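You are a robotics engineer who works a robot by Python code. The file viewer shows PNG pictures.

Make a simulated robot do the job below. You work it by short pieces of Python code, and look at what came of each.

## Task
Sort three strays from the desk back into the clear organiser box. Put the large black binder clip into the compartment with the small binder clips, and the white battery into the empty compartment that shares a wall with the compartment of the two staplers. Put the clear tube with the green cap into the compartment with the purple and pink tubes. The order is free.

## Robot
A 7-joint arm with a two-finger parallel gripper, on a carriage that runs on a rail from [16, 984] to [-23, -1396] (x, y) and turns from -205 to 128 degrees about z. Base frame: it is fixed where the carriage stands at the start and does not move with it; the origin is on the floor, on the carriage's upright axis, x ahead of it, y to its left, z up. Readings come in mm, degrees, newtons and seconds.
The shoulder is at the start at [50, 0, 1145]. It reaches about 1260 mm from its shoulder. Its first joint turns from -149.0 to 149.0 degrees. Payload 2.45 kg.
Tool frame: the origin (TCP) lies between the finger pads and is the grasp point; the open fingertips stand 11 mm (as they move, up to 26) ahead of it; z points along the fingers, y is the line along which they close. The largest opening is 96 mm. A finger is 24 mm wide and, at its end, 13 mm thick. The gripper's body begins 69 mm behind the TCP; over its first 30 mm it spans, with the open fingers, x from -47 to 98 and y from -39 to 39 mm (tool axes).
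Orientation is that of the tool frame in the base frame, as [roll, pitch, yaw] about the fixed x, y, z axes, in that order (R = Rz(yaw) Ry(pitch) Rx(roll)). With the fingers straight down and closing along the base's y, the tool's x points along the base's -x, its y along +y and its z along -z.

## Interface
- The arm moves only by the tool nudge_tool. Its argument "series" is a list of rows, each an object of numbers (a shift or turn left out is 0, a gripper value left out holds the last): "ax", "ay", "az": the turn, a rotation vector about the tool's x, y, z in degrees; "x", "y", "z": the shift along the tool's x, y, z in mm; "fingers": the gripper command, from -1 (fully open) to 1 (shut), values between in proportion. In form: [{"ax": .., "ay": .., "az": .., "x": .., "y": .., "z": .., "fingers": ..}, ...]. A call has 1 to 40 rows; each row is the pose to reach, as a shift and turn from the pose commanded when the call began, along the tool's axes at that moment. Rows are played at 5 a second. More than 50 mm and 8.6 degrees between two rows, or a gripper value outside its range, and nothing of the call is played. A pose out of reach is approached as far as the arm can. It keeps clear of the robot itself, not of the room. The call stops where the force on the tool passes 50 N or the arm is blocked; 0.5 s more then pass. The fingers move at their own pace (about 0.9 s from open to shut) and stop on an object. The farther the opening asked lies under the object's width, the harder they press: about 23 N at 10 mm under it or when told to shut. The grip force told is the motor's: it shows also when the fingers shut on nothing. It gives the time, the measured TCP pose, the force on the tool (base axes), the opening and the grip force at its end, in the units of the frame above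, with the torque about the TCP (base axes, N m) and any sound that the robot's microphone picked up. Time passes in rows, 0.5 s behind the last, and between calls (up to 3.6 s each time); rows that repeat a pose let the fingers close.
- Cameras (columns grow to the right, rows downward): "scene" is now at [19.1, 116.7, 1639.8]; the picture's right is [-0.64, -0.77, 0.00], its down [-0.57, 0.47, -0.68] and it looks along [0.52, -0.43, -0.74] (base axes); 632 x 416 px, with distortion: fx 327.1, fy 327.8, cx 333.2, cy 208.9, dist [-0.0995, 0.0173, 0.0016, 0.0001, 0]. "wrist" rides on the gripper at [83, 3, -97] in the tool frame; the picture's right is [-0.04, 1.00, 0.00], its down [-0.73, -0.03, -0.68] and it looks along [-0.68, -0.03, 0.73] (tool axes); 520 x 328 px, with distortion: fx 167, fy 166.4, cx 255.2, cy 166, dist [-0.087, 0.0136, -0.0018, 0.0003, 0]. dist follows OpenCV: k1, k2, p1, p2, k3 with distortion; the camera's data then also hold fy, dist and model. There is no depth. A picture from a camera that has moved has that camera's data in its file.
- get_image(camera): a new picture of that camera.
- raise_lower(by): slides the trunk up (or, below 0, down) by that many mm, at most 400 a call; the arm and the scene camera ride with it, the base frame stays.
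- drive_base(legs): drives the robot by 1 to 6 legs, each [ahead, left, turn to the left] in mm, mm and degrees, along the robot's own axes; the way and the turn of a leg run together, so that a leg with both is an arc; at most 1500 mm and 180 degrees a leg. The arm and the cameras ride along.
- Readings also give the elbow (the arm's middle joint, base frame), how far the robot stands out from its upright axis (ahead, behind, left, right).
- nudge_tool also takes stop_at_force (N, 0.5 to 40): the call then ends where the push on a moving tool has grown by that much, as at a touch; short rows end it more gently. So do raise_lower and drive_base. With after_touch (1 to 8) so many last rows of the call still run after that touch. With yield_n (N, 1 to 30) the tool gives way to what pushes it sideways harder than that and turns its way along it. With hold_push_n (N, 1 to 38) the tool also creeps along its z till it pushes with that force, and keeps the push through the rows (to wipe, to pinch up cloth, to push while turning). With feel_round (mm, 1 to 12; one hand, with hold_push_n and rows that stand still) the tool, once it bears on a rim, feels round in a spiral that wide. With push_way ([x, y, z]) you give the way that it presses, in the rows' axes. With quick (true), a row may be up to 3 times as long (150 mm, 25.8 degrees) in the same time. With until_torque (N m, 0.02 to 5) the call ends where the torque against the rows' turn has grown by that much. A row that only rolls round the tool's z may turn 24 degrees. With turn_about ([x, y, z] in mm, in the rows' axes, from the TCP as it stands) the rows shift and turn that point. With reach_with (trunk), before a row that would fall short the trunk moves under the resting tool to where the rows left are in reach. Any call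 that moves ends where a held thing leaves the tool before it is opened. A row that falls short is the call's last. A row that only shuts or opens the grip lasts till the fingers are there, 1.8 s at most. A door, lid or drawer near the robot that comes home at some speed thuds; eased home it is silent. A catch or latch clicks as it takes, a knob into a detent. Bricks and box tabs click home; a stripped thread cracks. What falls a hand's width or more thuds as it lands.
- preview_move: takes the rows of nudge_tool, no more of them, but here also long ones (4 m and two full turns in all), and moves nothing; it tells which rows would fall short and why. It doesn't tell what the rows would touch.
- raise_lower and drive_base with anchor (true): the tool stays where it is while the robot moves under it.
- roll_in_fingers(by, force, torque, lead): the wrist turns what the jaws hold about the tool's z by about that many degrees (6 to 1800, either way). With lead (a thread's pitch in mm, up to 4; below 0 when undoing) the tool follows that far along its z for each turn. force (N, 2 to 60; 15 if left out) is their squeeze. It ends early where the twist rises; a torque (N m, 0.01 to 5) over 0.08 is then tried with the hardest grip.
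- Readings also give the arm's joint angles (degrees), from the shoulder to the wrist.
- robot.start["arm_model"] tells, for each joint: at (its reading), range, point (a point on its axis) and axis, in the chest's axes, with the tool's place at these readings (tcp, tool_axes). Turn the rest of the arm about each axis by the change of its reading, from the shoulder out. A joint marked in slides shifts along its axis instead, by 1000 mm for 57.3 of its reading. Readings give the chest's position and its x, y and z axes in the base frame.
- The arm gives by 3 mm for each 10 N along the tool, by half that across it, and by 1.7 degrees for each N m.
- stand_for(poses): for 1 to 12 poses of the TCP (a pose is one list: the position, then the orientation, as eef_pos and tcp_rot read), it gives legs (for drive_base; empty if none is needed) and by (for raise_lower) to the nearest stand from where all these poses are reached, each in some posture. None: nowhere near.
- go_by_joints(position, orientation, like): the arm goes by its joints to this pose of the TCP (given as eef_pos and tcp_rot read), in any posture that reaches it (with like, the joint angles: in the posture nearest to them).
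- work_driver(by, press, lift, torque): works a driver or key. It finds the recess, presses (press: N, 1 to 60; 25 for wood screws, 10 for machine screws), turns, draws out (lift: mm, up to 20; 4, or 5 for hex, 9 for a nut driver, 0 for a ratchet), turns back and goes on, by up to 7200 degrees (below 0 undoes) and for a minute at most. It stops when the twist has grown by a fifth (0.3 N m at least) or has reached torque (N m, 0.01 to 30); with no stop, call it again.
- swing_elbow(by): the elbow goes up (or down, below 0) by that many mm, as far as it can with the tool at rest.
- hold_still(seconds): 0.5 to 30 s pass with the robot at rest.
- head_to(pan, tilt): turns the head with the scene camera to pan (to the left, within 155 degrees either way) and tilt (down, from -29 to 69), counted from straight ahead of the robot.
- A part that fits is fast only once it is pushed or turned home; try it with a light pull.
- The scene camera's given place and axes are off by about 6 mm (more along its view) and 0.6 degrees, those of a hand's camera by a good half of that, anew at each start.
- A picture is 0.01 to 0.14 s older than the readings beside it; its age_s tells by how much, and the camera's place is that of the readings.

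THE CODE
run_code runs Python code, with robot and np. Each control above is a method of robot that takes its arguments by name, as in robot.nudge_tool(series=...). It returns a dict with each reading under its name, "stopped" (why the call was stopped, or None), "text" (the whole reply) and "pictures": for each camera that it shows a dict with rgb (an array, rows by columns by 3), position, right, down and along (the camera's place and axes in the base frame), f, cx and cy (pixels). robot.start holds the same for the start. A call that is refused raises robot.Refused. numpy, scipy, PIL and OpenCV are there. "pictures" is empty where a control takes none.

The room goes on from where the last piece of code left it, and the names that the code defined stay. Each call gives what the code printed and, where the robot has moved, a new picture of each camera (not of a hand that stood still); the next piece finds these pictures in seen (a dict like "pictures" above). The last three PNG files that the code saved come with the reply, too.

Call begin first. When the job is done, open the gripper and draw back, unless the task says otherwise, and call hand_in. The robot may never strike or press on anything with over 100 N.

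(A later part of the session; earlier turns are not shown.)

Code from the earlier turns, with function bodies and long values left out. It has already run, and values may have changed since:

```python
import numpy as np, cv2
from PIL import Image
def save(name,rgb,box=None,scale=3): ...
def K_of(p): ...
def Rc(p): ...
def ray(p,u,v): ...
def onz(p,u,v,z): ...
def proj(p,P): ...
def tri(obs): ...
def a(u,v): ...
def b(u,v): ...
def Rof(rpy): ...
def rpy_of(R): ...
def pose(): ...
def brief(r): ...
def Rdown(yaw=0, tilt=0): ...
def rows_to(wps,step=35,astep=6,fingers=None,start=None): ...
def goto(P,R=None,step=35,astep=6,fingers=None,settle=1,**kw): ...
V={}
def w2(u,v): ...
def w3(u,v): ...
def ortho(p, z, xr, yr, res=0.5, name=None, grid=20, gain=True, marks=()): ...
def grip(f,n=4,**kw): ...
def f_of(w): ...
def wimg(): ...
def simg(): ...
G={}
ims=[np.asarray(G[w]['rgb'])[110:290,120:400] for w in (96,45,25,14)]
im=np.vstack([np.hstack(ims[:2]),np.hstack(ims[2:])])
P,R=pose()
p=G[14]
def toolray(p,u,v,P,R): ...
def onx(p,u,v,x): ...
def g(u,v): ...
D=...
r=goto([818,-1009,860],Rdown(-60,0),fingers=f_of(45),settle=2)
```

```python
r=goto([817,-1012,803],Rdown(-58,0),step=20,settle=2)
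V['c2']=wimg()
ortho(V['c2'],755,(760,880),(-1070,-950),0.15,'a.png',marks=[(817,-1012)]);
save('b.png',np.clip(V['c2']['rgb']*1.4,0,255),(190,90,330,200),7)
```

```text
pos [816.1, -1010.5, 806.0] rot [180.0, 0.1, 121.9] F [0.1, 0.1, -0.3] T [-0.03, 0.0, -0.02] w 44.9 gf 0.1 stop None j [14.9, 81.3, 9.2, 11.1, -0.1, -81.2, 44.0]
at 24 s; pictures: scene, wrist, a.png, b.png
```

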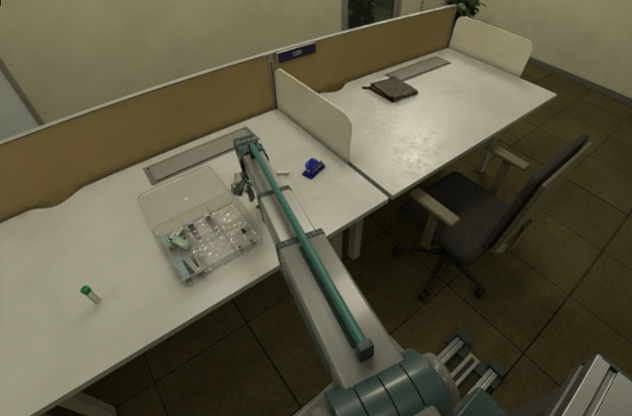

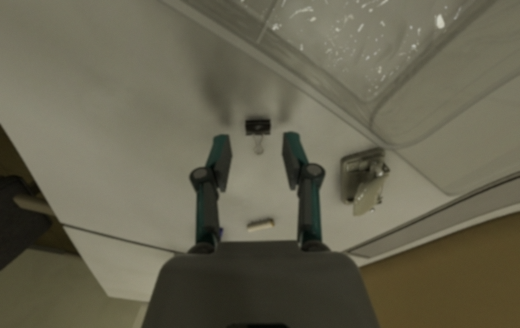

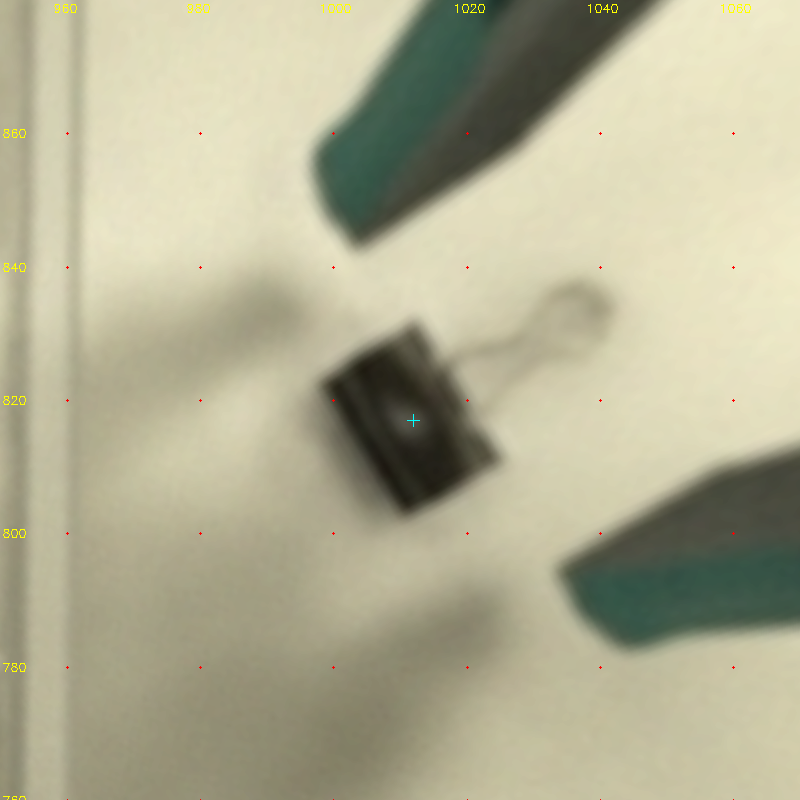

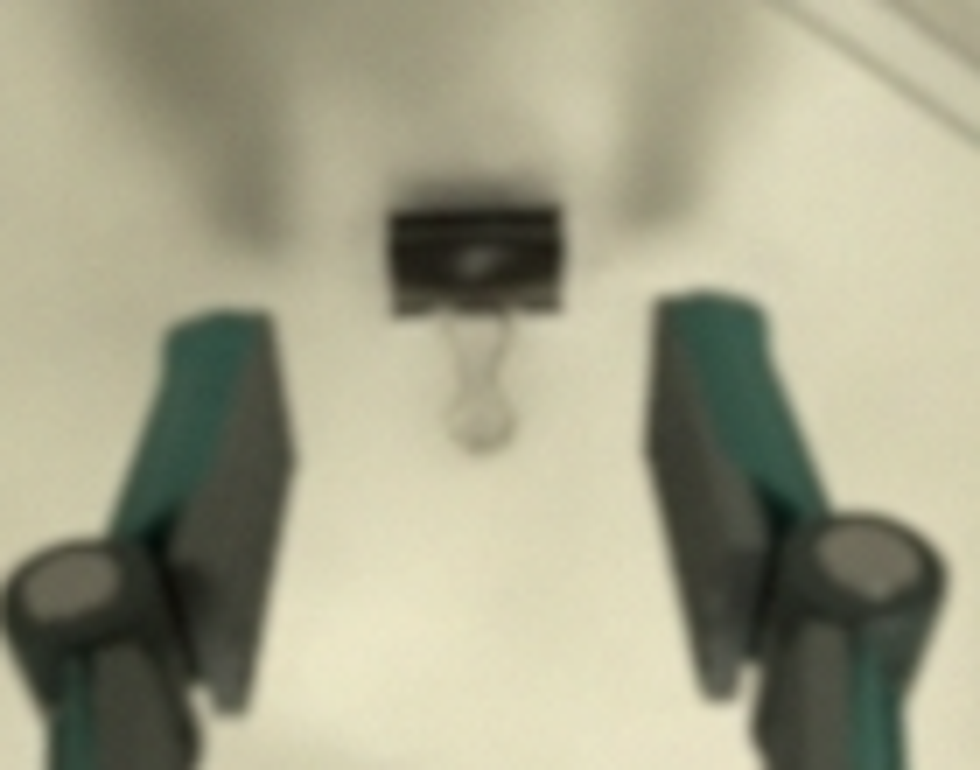

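```python
def rel(d,step=10,fingers=None,settle=1,**kw):
    P,R=pose(); return goto(P+np.array(d,float),R,step=step,fingers=fingers,settle=settle,**kw)
r=rel([0,0,-22],step=8,settle=1,stop_at_force=3)
r=rel([0,0,-16],step=1.5,settle=1,stop_at_force=2.5)
print(r['text'])
save('b.png',np.clip(wimg()['rgb']*1.4,0,255),(190,90,330,200),7)
```

```text
pos [817.1, -1012.5, 781.8] rot [180.0, 0.2, 121.9] F [0.0, -0.2, -0.4] T [0.01, 0.02, 0.0] w 44.9 gf 0.0 stop None j [15.0, 79.8, 9.3, 11.2, -0.1, -79.6, 43.9]
pos [817.7, -1012.2, 774.8] rot [180.0, 0.2, 121.9] F [-0.4, -0.1, 0.1] T [0.01, 0.01, 0.01] w 44.9 gf 0.0 stop stopped in row 8: the force on the tool changed by as much as was asked; the commanded pose now lies on the row's line, as far along as the tool got j [15.0, 79.2, 9.4, 11.2, -0.1, -79.1, 43.9]
time_s: 27.5
eef_pos: [817.7, -1012.2, 774.8]
tcp_rot: [180.0, 0.2, 121.9]
ft_force: [-0.4, -0.1, 0.1]
torque: [0.01, 0.01, 0.01]
width: 44.9
grip_force: 0.0
joint angles: [15.0, 79.2, 9.4, 11.2, -0.1, -79.1, 43.9]
elbow: [718.4, -985.6, 1011.4]
joints allow a turn about the tool's z of: [120.0, -210.0]
trunk travel left (down, up): [-650.0, 60.0]
robot x, y, heading: [-14.0, -813.2, 0.9]
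stands out: [873.0, 218.0, 2011.0, 795.0]
chest position: [-14.0, -814.4, 1144.9]
chest axes: [[0.9999, 0.0131, 0.0], [-0.0131, 0.9999, 0.0], [0.0, 0.0, 1.0]]
head pan, tilt: [-39.8, 47.3]
stopped in row 8: the force on the tool changed by as much as was asked; the commanded pose now lies on the row's line, as far along as the tool got
at 27 s; pictures: scene, wrist, b.png
```

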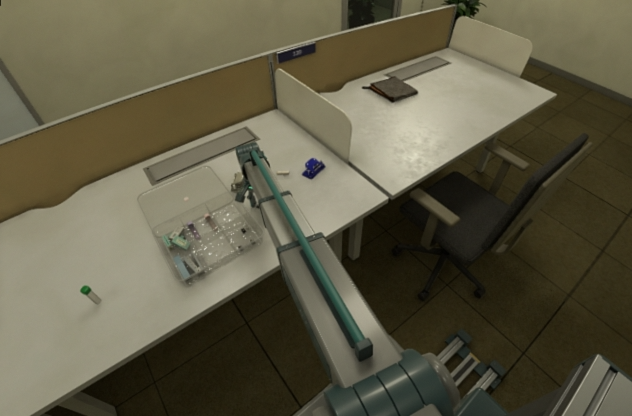

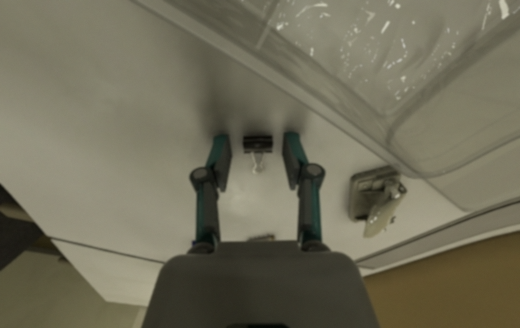

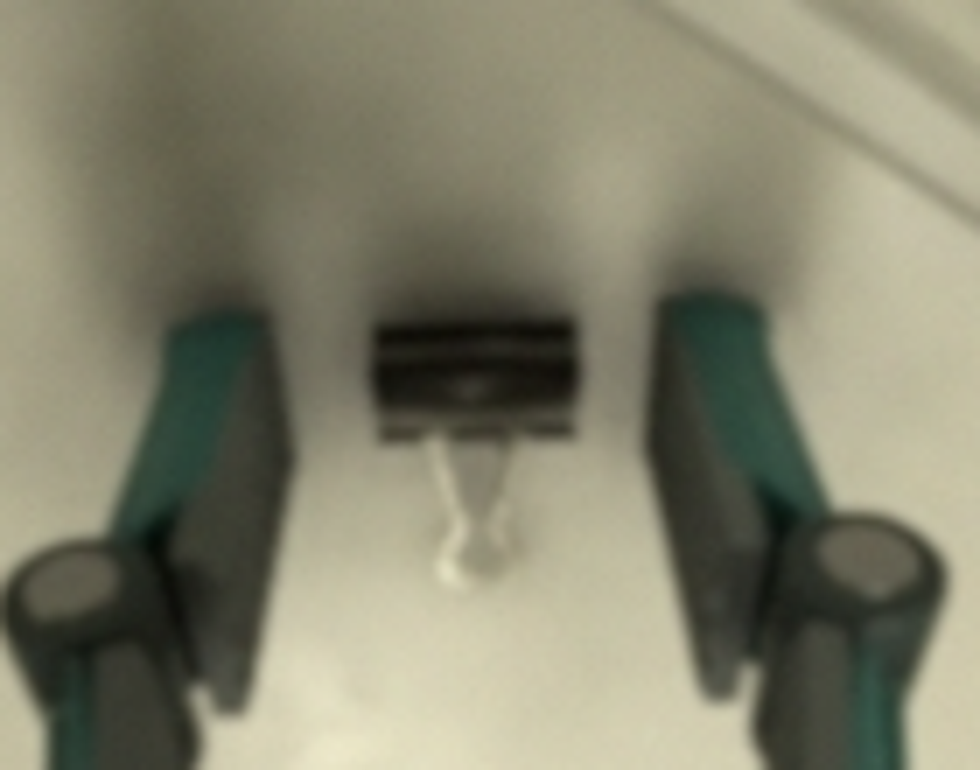

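```python
def tool(rows,**kw): return brief(robot.nudge_tool(series=rows,**kw))
r=tool([dict(y=1,z=-2.5,az=-0)]*2)
r=tool([dict(fingers=f_of(w)) for w in (38,32,28,25,22,19,17,17,17)])
save('a.png',np.clip(wimg()['rgb']*1.4,0,255),(190,90,330,200),7)
r=rel([0,0,25],step=8)
save('b.png',np.clip(wimg()['rgb']*1.4,0,255),(190,90,330,200),7)
```

```text
pos [817.4, -1009.5, 776.7] rot [180.0, 0.2, 121.9] F [0.1, -0.7, 0.1] T [0.03, 0.0, -0.03] w 44.9 gf 0.0 stop None j [14.9, 79.3, 9.4, 11.2, -0.1, -79.2, 44.0]
pos [817.4, -1009.5, 776.9] rot [179.8, 0.1, 122.0] F [-0.3, -0.9, 0.3] T [0.02, 0.04, 0.0] w 25.3 gf 12.7 stop None j [15.0, 79.3, 9.3, 11.2, 0.1, -79.1, 43.9]
pos [818.0, -1012.3, 802.4] rot [179.8, 0.1, 122.0] F [0.2, 0.1, -0.7] T [0.01, -0.02, 0.02] w 25.3 gf 13.6 stop None j [15.0, 81.1, 9.3, 11.1, 0.1, -80.8, 43.9]
at 31 s; pictures: scene, wrist, a.png, b.png
```

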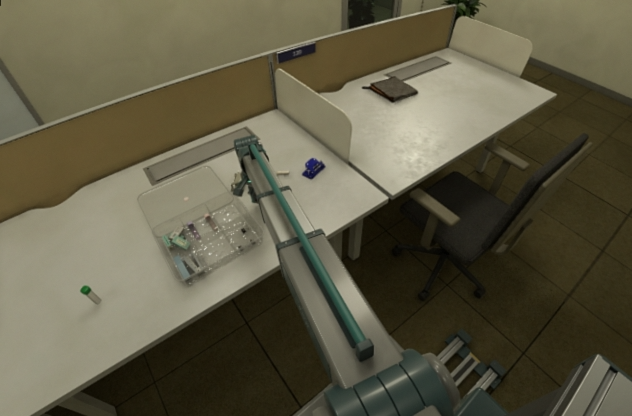

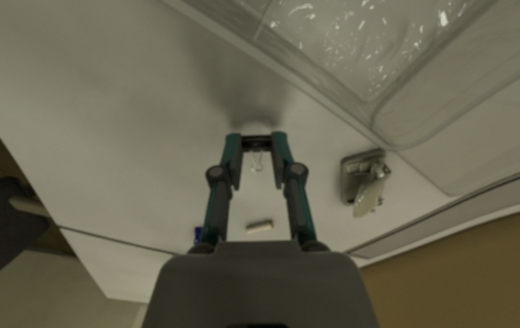

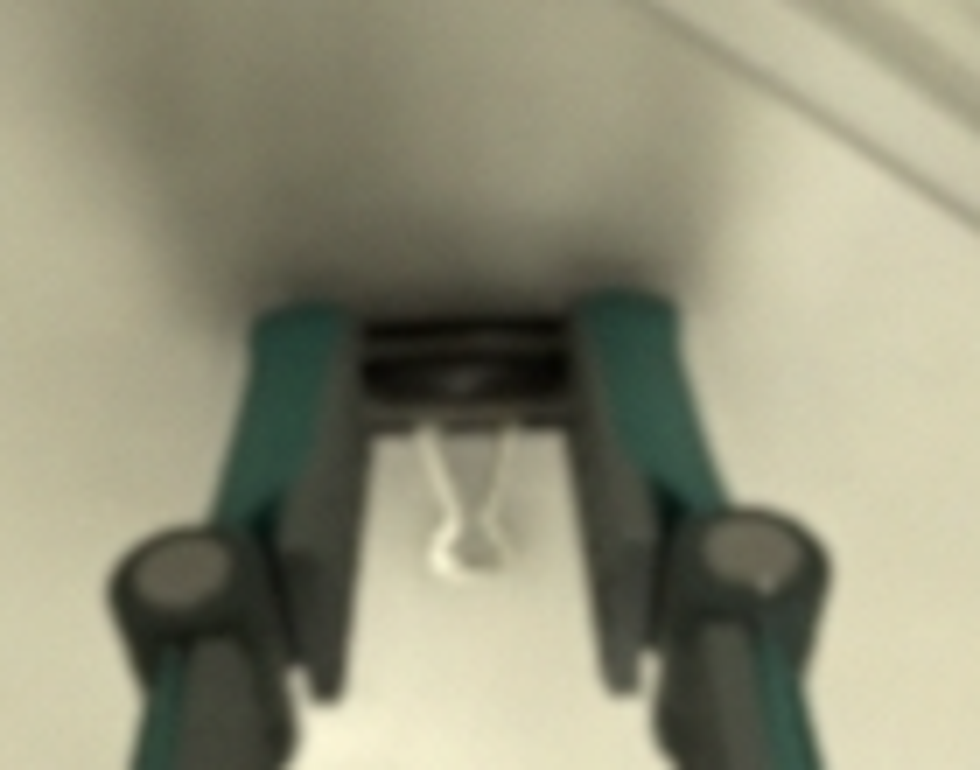

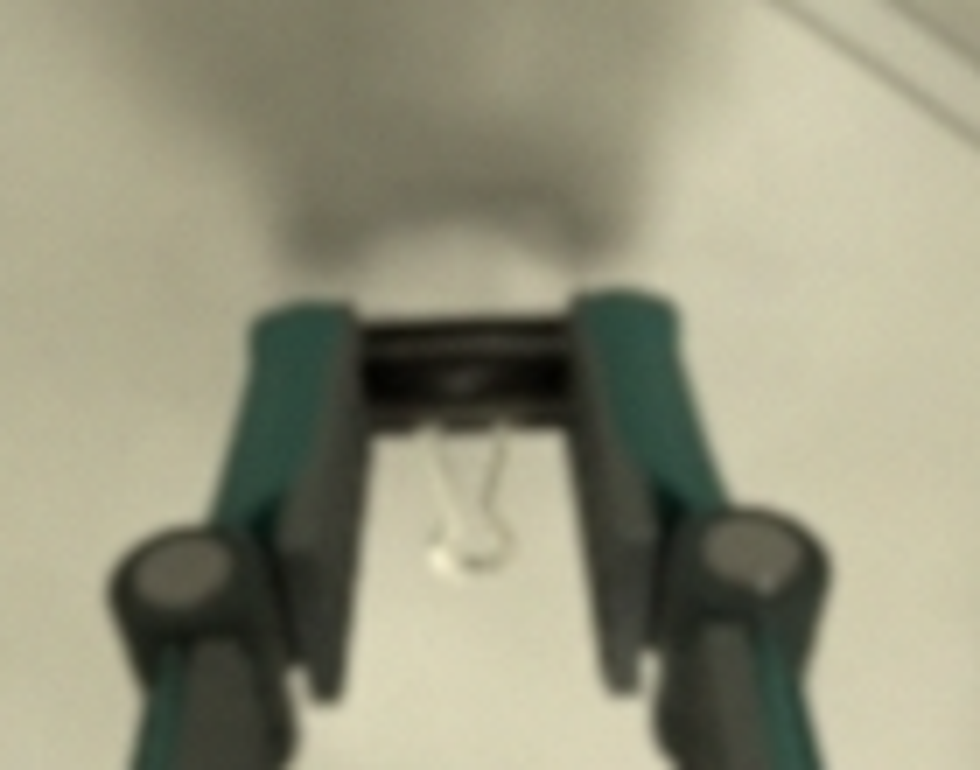

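```python
r=rel([0,0,80],step=20)
r=goto([733,-872,880],Rdown(-90,0),step=25,settle=2)
V['c3']=wimg()
ortho(V['c3'],753,(630,830),(-990,-760),0.25,'a.png',marks=[(733,-872)]);
save('b.png',np.clip(V['c3']['rgb']*1.4,0,255),(130,0,390,200),4.5)
```

```text
pos [816.8, -1011.9, 883.2] rot [179.8, 0.1, 122.0] F [-0.1, -0.2, 0.5] T [0.01, 0.02, -0.04] w 25.3 gf 12.7 stop None j [15.0, 86.7, 9.0, 10.8, 0.1, -86.5, 43.8]
pos [734.6, -869.1, 879.5] rot [-179.7, 0.0, 90.1] F [-0.4, 0.5, 0.2] T [0.02, -0.03, -0.02] w 25.3 gf 13.3 stop None j [5.4, 86.1, 6.1, 7.8, 0.0, -86.4, 85.2]
at 35 s; pictures: scene, wrist, a.png, b.png
```

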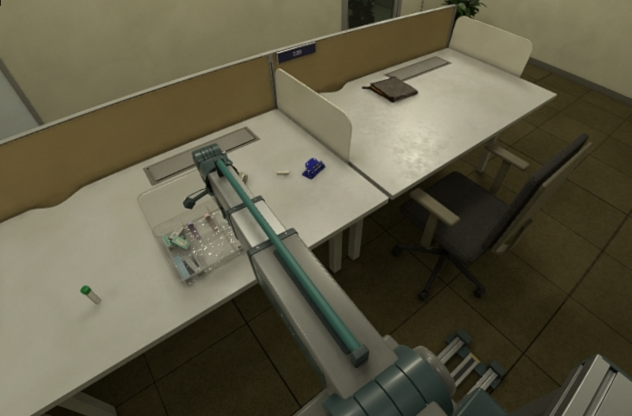

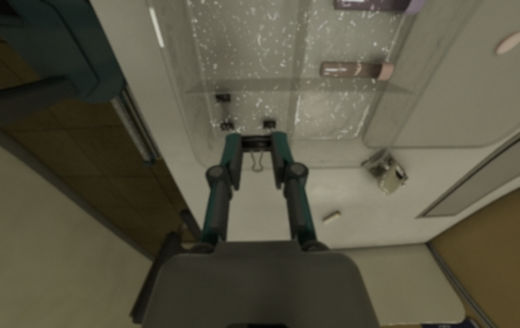

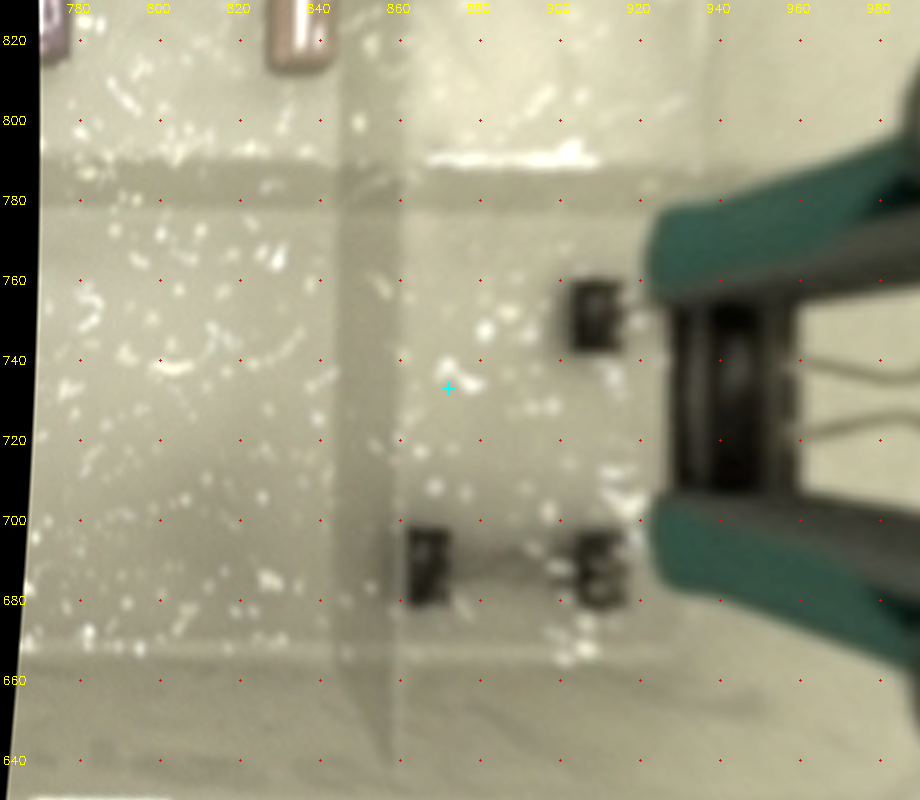

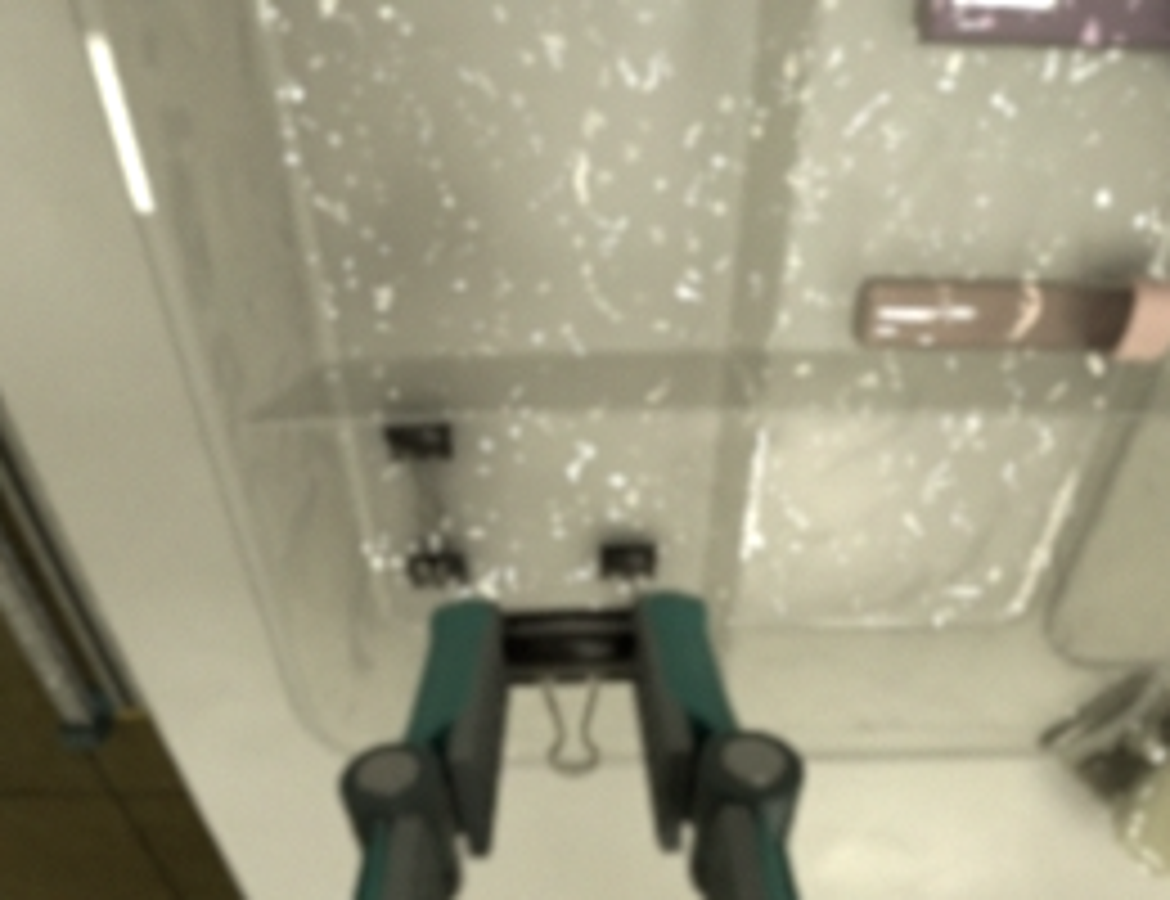

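```python
r=goto([732,-877,845],Rdown(-90,0),step=15,settle=1)
r=rel([732-pose()[0][0],0,795-pose()[0][2]],step=5,stop_at_force=3)
V['c4']=wimg()
ortho(V['c4'],755,(650,810),(-960,-800),0.2,'a.png',marks=[pose()[0]]);
save('b.png',np.clip(V['c4']['rgb']*1.4,0,255),(160,50,360,220),5)
```

```text
pos [729.8, -878.2, 844.5] rot [179.7, -0.1, 89.5] F [-0.1, 1.1, -0.3] T [-0.01, -0.02, -0.01] w 25.3 gf 13.2 stop None j [6.2, 83.2, 6.1, 7.8, 0.3, -82.9, 85.0]
pos [734.8, -878.4, 796.7] rot [179.7, -0.1, 89.5] F [0.0, -0.1, -0.9] T [0.0, -0.06, -0.06] w 25.3 gf 13.3 stop None j [6.2, 79.3, 6.4, 8.1, 0.3, -79.0, 85.0]
at 38 s; pictures: scene, wrist, a.png, b.png
```

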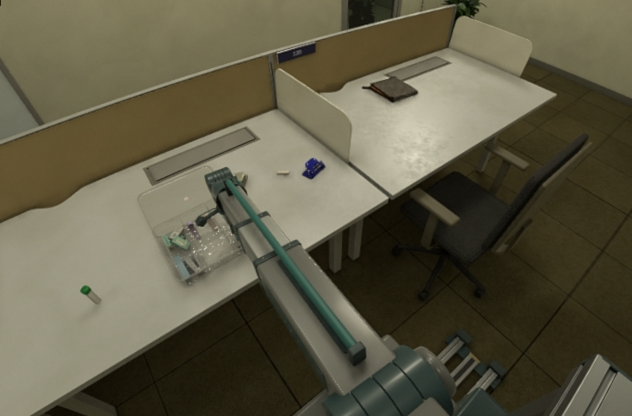

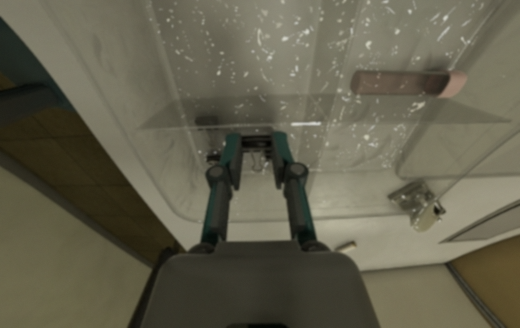

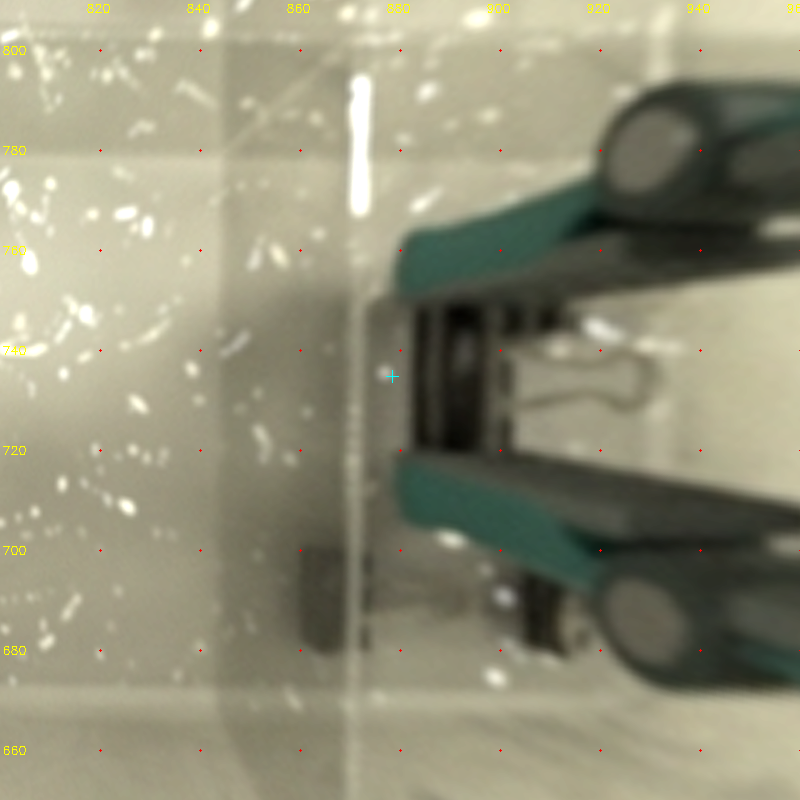

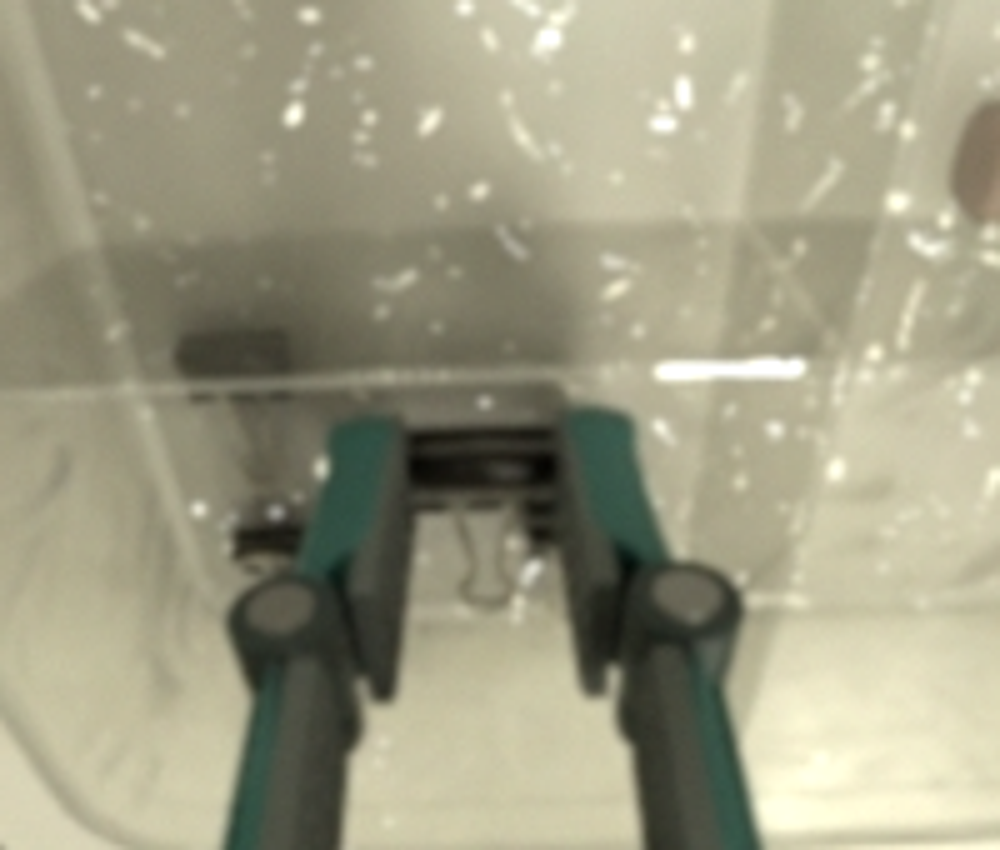

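```python
r=rel([-2,0,-24],step=1.2,stop_at_force=2.5)
save('b.png',np.clip(wimg()['rgb']*1.4,0,255),(160,50,360,220),5)
```

```text
pos [732.7, -879.5, 780.6] rot [179.7, -0.1, 89.5] F [-0.8, 0.1, 1.4] T [0.01, -0.02, -0.03] w 25.3 gf 12.9 stop stopped in row 16: the force on the tool changed by as much as was asked; the commanded pose now lies on the row's line, as far along as the tool got j [6.2, 78.0, 6.4, 8.1, 0.2, -77.8, 84.9]
at 42 s; pictures: scene, wrist, b.png
```

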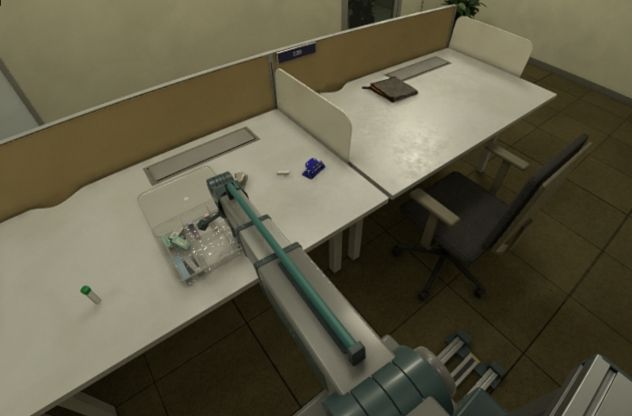

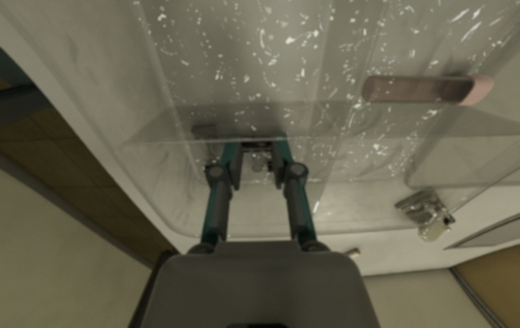

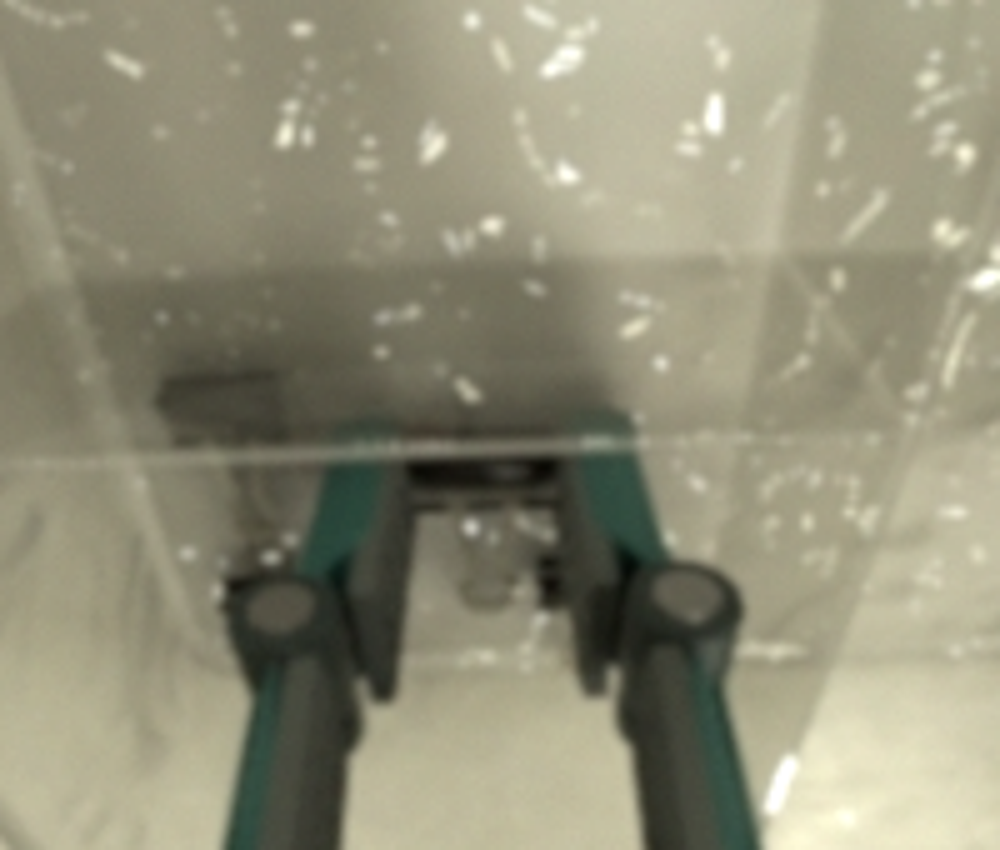

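```python
r=tool([dict(fingers=f_of(w)) for w in (22,26,29,32,33,33,33)])
r=rel([0,0,20],step=5)
r=rel([0,0,85],step=15)
V['c5']=wimg()
ortho(V['c5'],757,(630,830),(-990,-760),0.25,'a.png');
```

```text
pos [732.7, -879.5, 780.6] rot [179.7, -0.1, 89.5] F [0.8, 0.2, 0.3] T [0.01, 0.01, -0.01] w 31.9 gf 0.1 stop None j [6.2, 78.0, 6.4, 8.1, 0.2, -77.8, 85.0]
pos [732.9, -879.0, 798.8] rot [179.8, -0.1, 89.5] F [0.3, -0.2, -0.3] T [0.01, 0.0, -0.02] w 31.9 gf 0.0 stop None j [6.2, 79.5, 6.3, 8.0, 0.2, -79.3, 85.0]
pos [733.2, -878.8, 885.4] rot [179.7, -0.1, 89.5] F [-0.4, -0.3, -0.2] T [0.03, 0.0, 0.0] w 31.9 gf 0.0 stop None j [6.2, 86.5, 6.1, 7.7, 0.2, -86.2, 85.0]
at 47 s; pictures: scene, wrist, a.png
```

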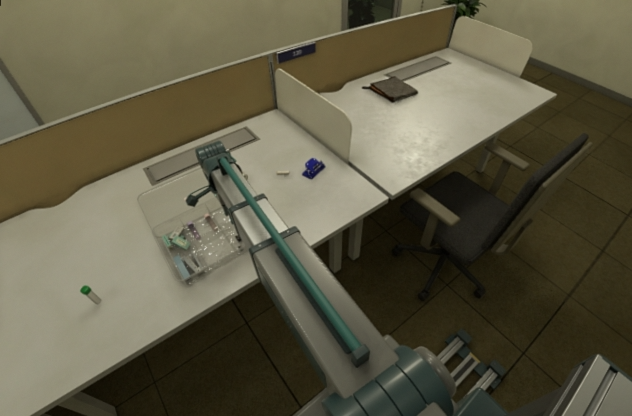

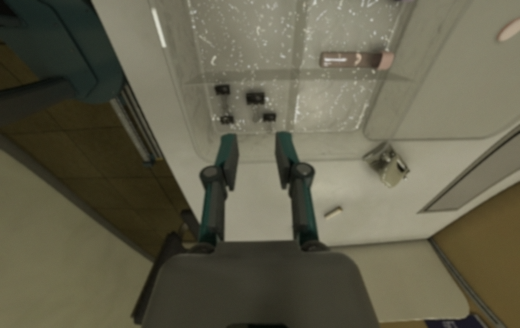

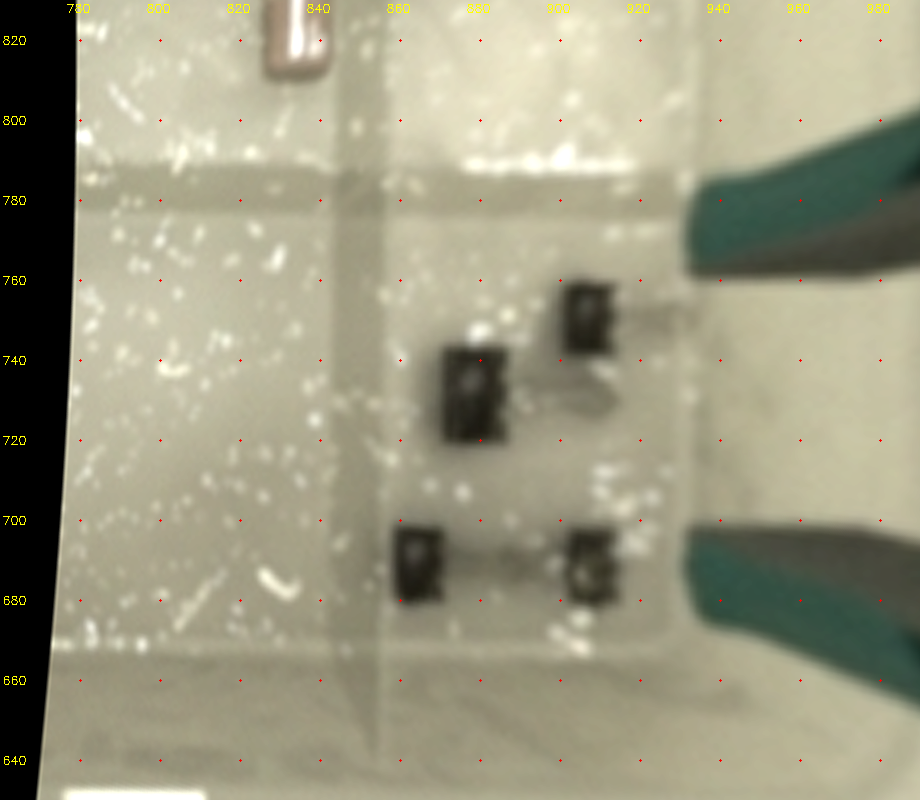

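```python
r=goto([830,-1050,920],Rdown(-10,0),step=30,astep=6)
r=goto([922,-1179,860],Rdown(57,0),step=25,astep=6,fingers=f_of(38),settle=2)
V['b1']=wimg()
ortho(V['b1'],757,(860,990),(-1250,-1110),0.16,'a.png',marks=[(922,-1179)]);
```

```text
pos [830.5, -1049.4, 919.5] rot [179.9, 0.0, 170.4] F [0.3, -0.6, 0.2] T [0.01, 0.02, 0.01] w 31.9 gf 0.1 stop None j [17.3, 89.4, 9.8, 11.3, 0.1, -89.4, -7.0]
pos [921.6, -1180.5, 859.8] rot [-180.0, -0.5, -123.0] F [0.0, -1.2, -0.5] T [-0.01, 0.0, 0.0] w 38.1 gf 0.0 stop None j [23.1, 86.0, 13.6, 15.1, -0.4, -86.0, -79.4]
at 54 s; pictures: scene, wrist, a.png
```

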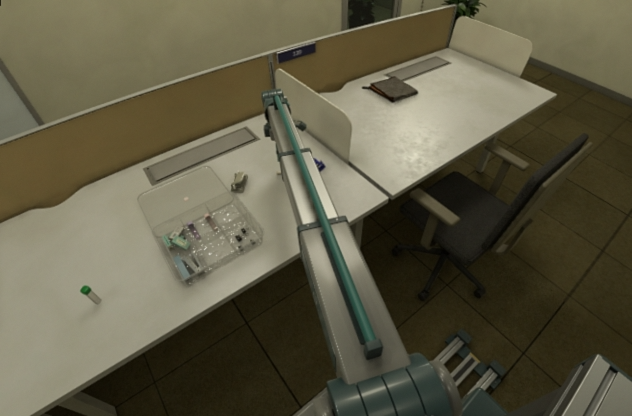

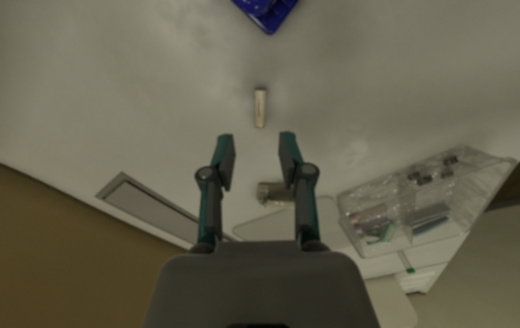

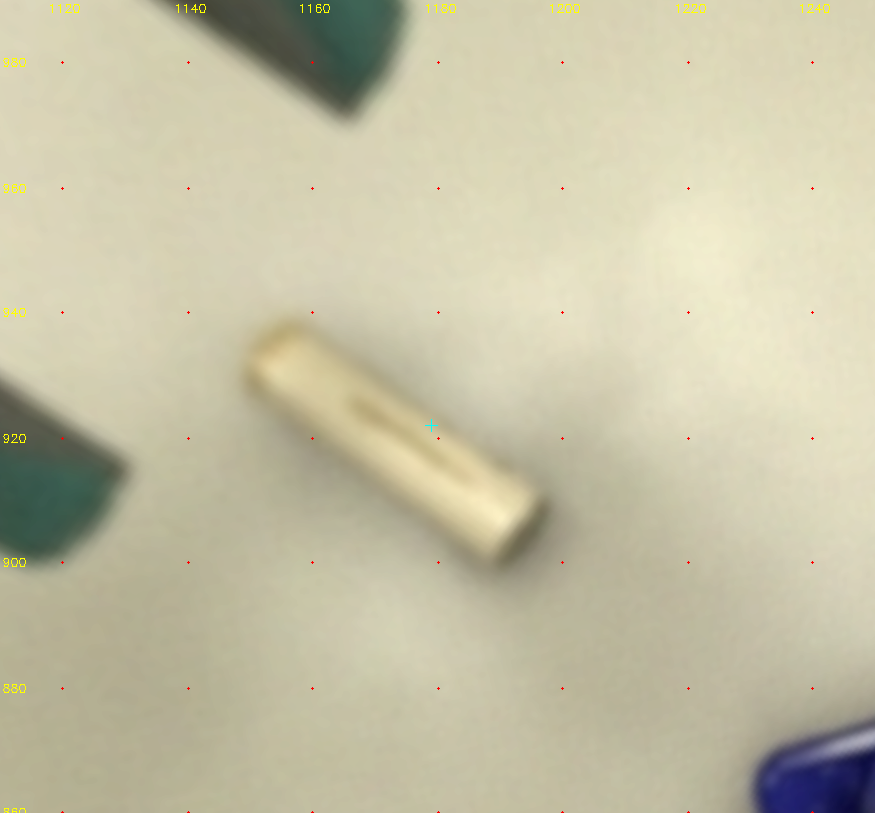

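```python
r=goto([919.5,-1176.5,803],Rdown(54,0),step=15,settle=2)
V['b2']=wimg()
ortho(V['b2'],757,(860,990),(-1250,-1110),0.16,'a.png',marks=[pose()[0]]);
save('b.png',np.clip(V['b2']['rgb']*1.4,0,255),(190,90,330,200),7)
```

```text
pos [920.4, -1174.6, 804.3] rot [-179.9, 0.4, -126.2] F [0.8, 0.3, -0.1] T [0.0, -0.01, 0.04] w 38.1 gf 0.1 stop None j [23.1, 82.6, 13.7, 15.1, 0.4, -82.4, -76.2]
at 55 s; pictures: scene, wrist, a.png, b.png
```

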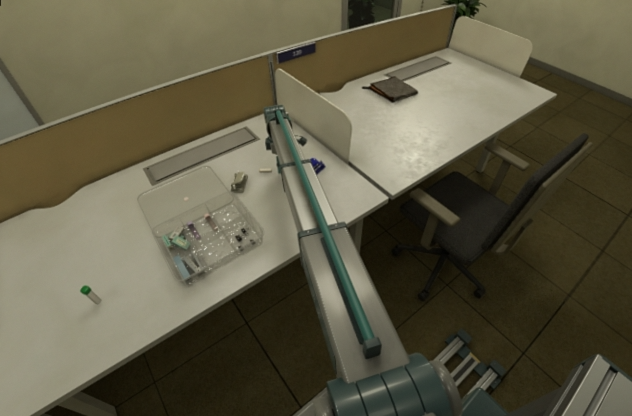

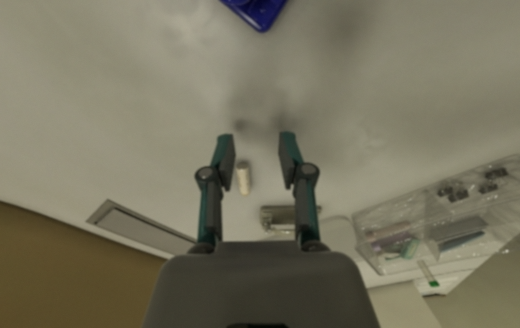

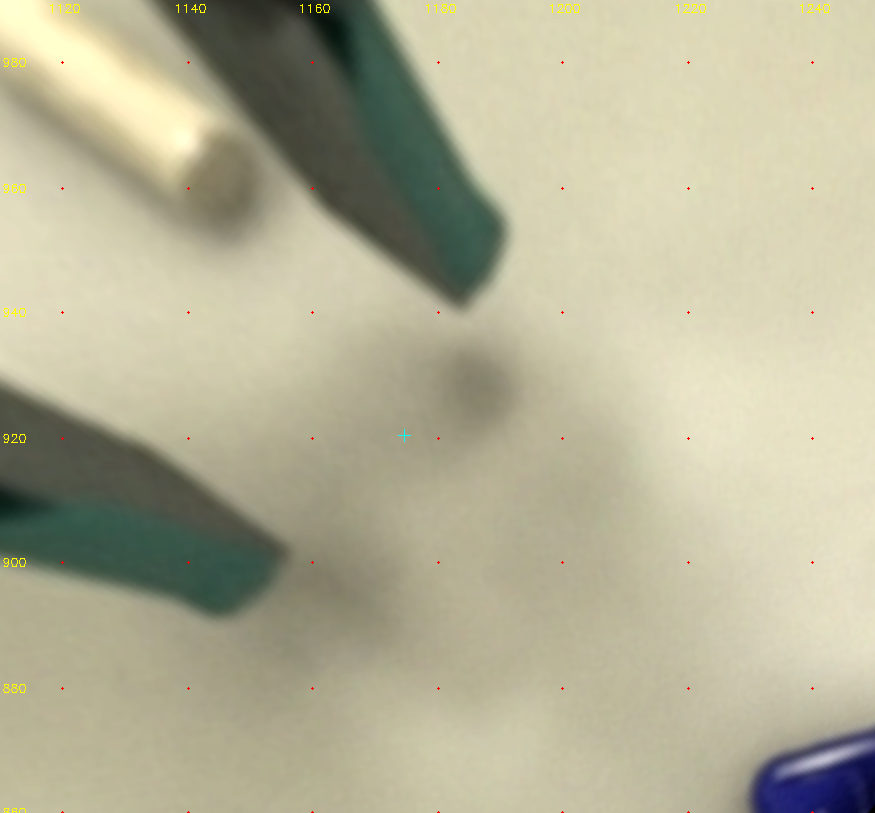

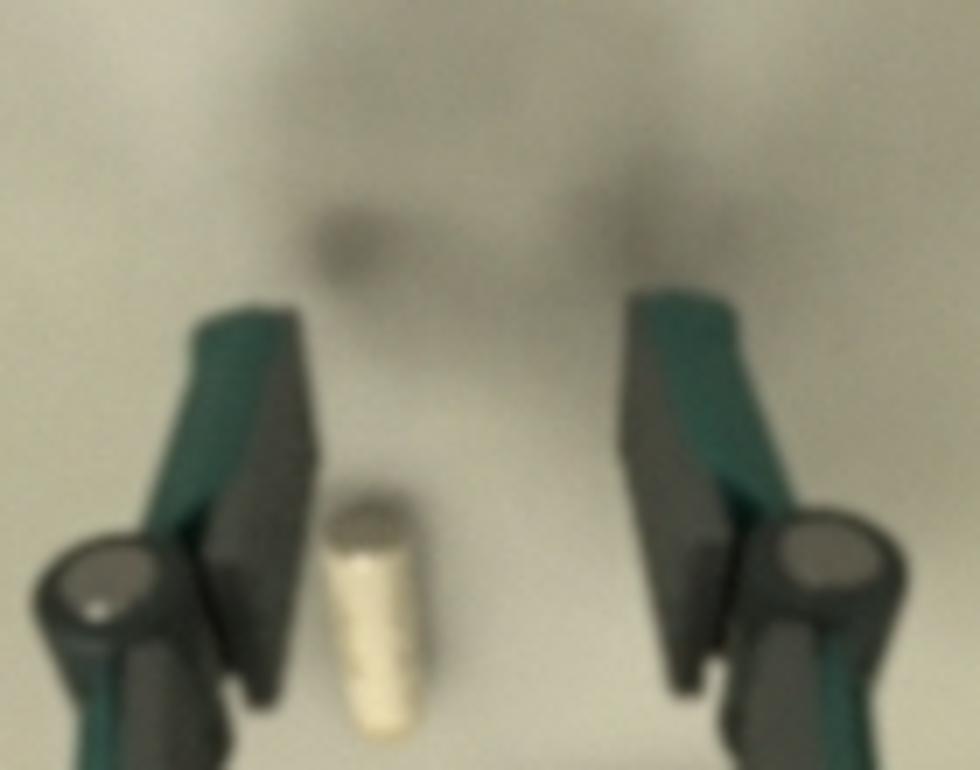

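```python
r=rel([0,0,56],step=15)
r=goto([965,-1140,860],Rdown(54,0),step=15,settle=2)
V['b3']=wimg()
r=brief(robot.hold_still(seconds=2))
V['b4']=wimg()
A=ortho(V['b3'],757,(910,1050),(-1190,-1030),0.25,None);
B=ortho(V['b4'],757,(910,1050),(-1190,-1030),0.25,None);
Image.fromarray(np.hstack([A,B])).save('a.png')
```

```text
pos [919.8, -1173.9, 858.7] rot [-179.9, 0.4, -126.3] F [-0.3, -0.6, -0.3] T [0.0, 0.0, -0.01] w 38.1 gf 0.0 stop None j [23.0, 85.9, 13.5, 14.9, 0.3, -85.7, -76.1]
pos [965.1, -1141.1, 860.1] rot [179.9, -0.2, -125.8] F [-0.6, -0.2, 0.0] T [-0.02, 0.03, 0.0] w 38.1 gf 0.0 stop None j [20.2, 86.0, 14.4, 15.8, -0.2, -86.1, -73.6]
pos [965.3, -1140.8, 860.1] rot [179.9, -0.1, -125.8] F [0.2, -0.7, 0.3] T [-0.03, -0.02, -0.01] w 38.1 gf 0.0 stop None j [20.2, 86.0, 14.4, 15.8, -0.1, -86.0, -73.6]
at 60 s; pictures: scene, wrist, a.png
```

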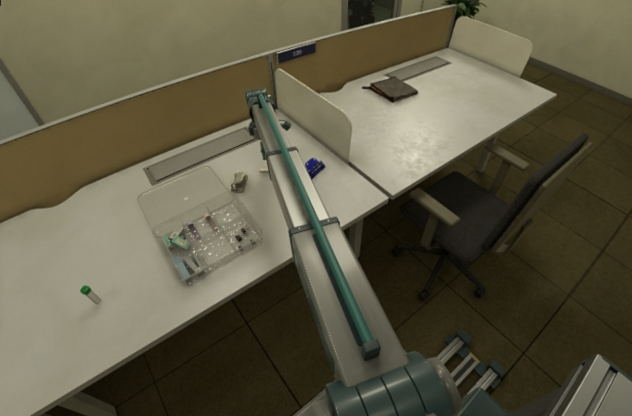

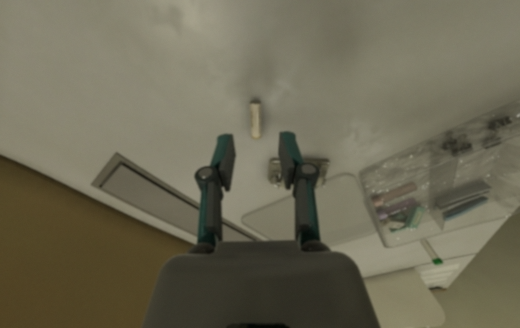

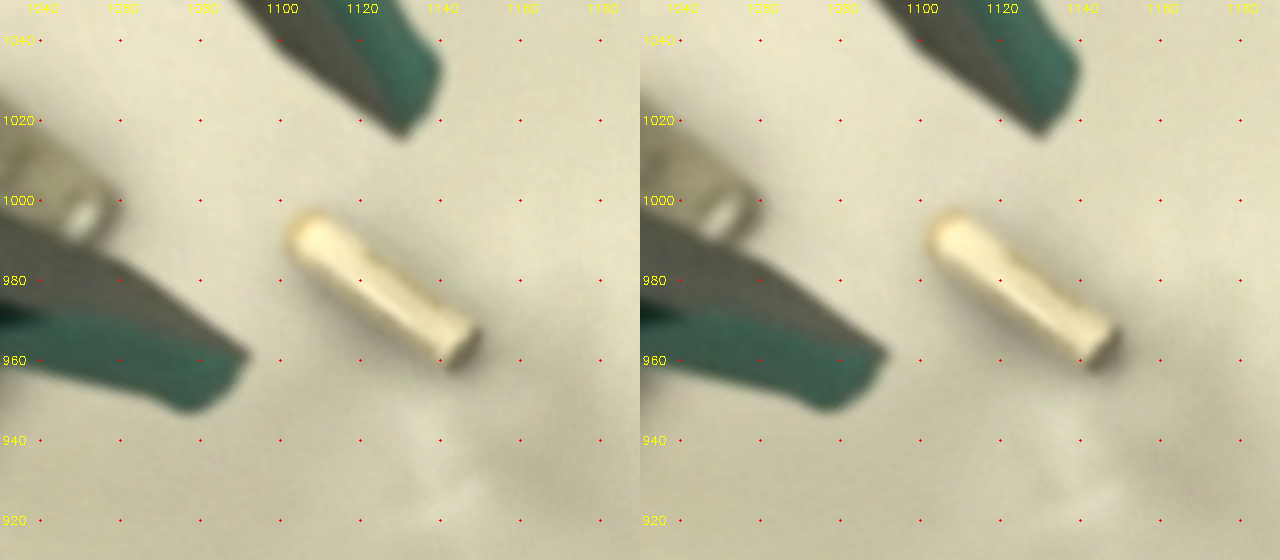

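```python
r=goto([977.5,-1128,850],Rdown(54,0),step=15,settle=1)
r=goto([977.5,-1128,803],Rdown(54,0),step=12,settle=2)
V['b5']=wimg()
ortho(V['b5'],757,(910,1050),(-1190,-1050),0.16,'a.png',marks=[pose()[0]]);
save('b.png',np.clip(V['b5']['rgb']*1.4,0,255),(190,90,330,200),7)
```

```text
pos [976.9, -1130.1, 851.0] rot [179.9, -0.2, -125.8] F [-0.4, 0.6, -0.2] T [0.0, 0.0, 0.01] w 38.1 gf 0.0 stop None j [19.3, 85.5, 14.7, 16.0, -0.2, -85.5, -72.7]
pos [977.2, -1126.3, 805.1] rot [-179.8, 0.4, -126.3] F [0.7, -0.1, 0.7] T [-0.03, 0.02, 0.02] w 38.1 gf 0.1 stop None j [19.2, 82.8, 14.8, 16.1, 0.3, -82.7, -72.2]
at 62 s; pictures: scene, wrist, a.png, b.png
```

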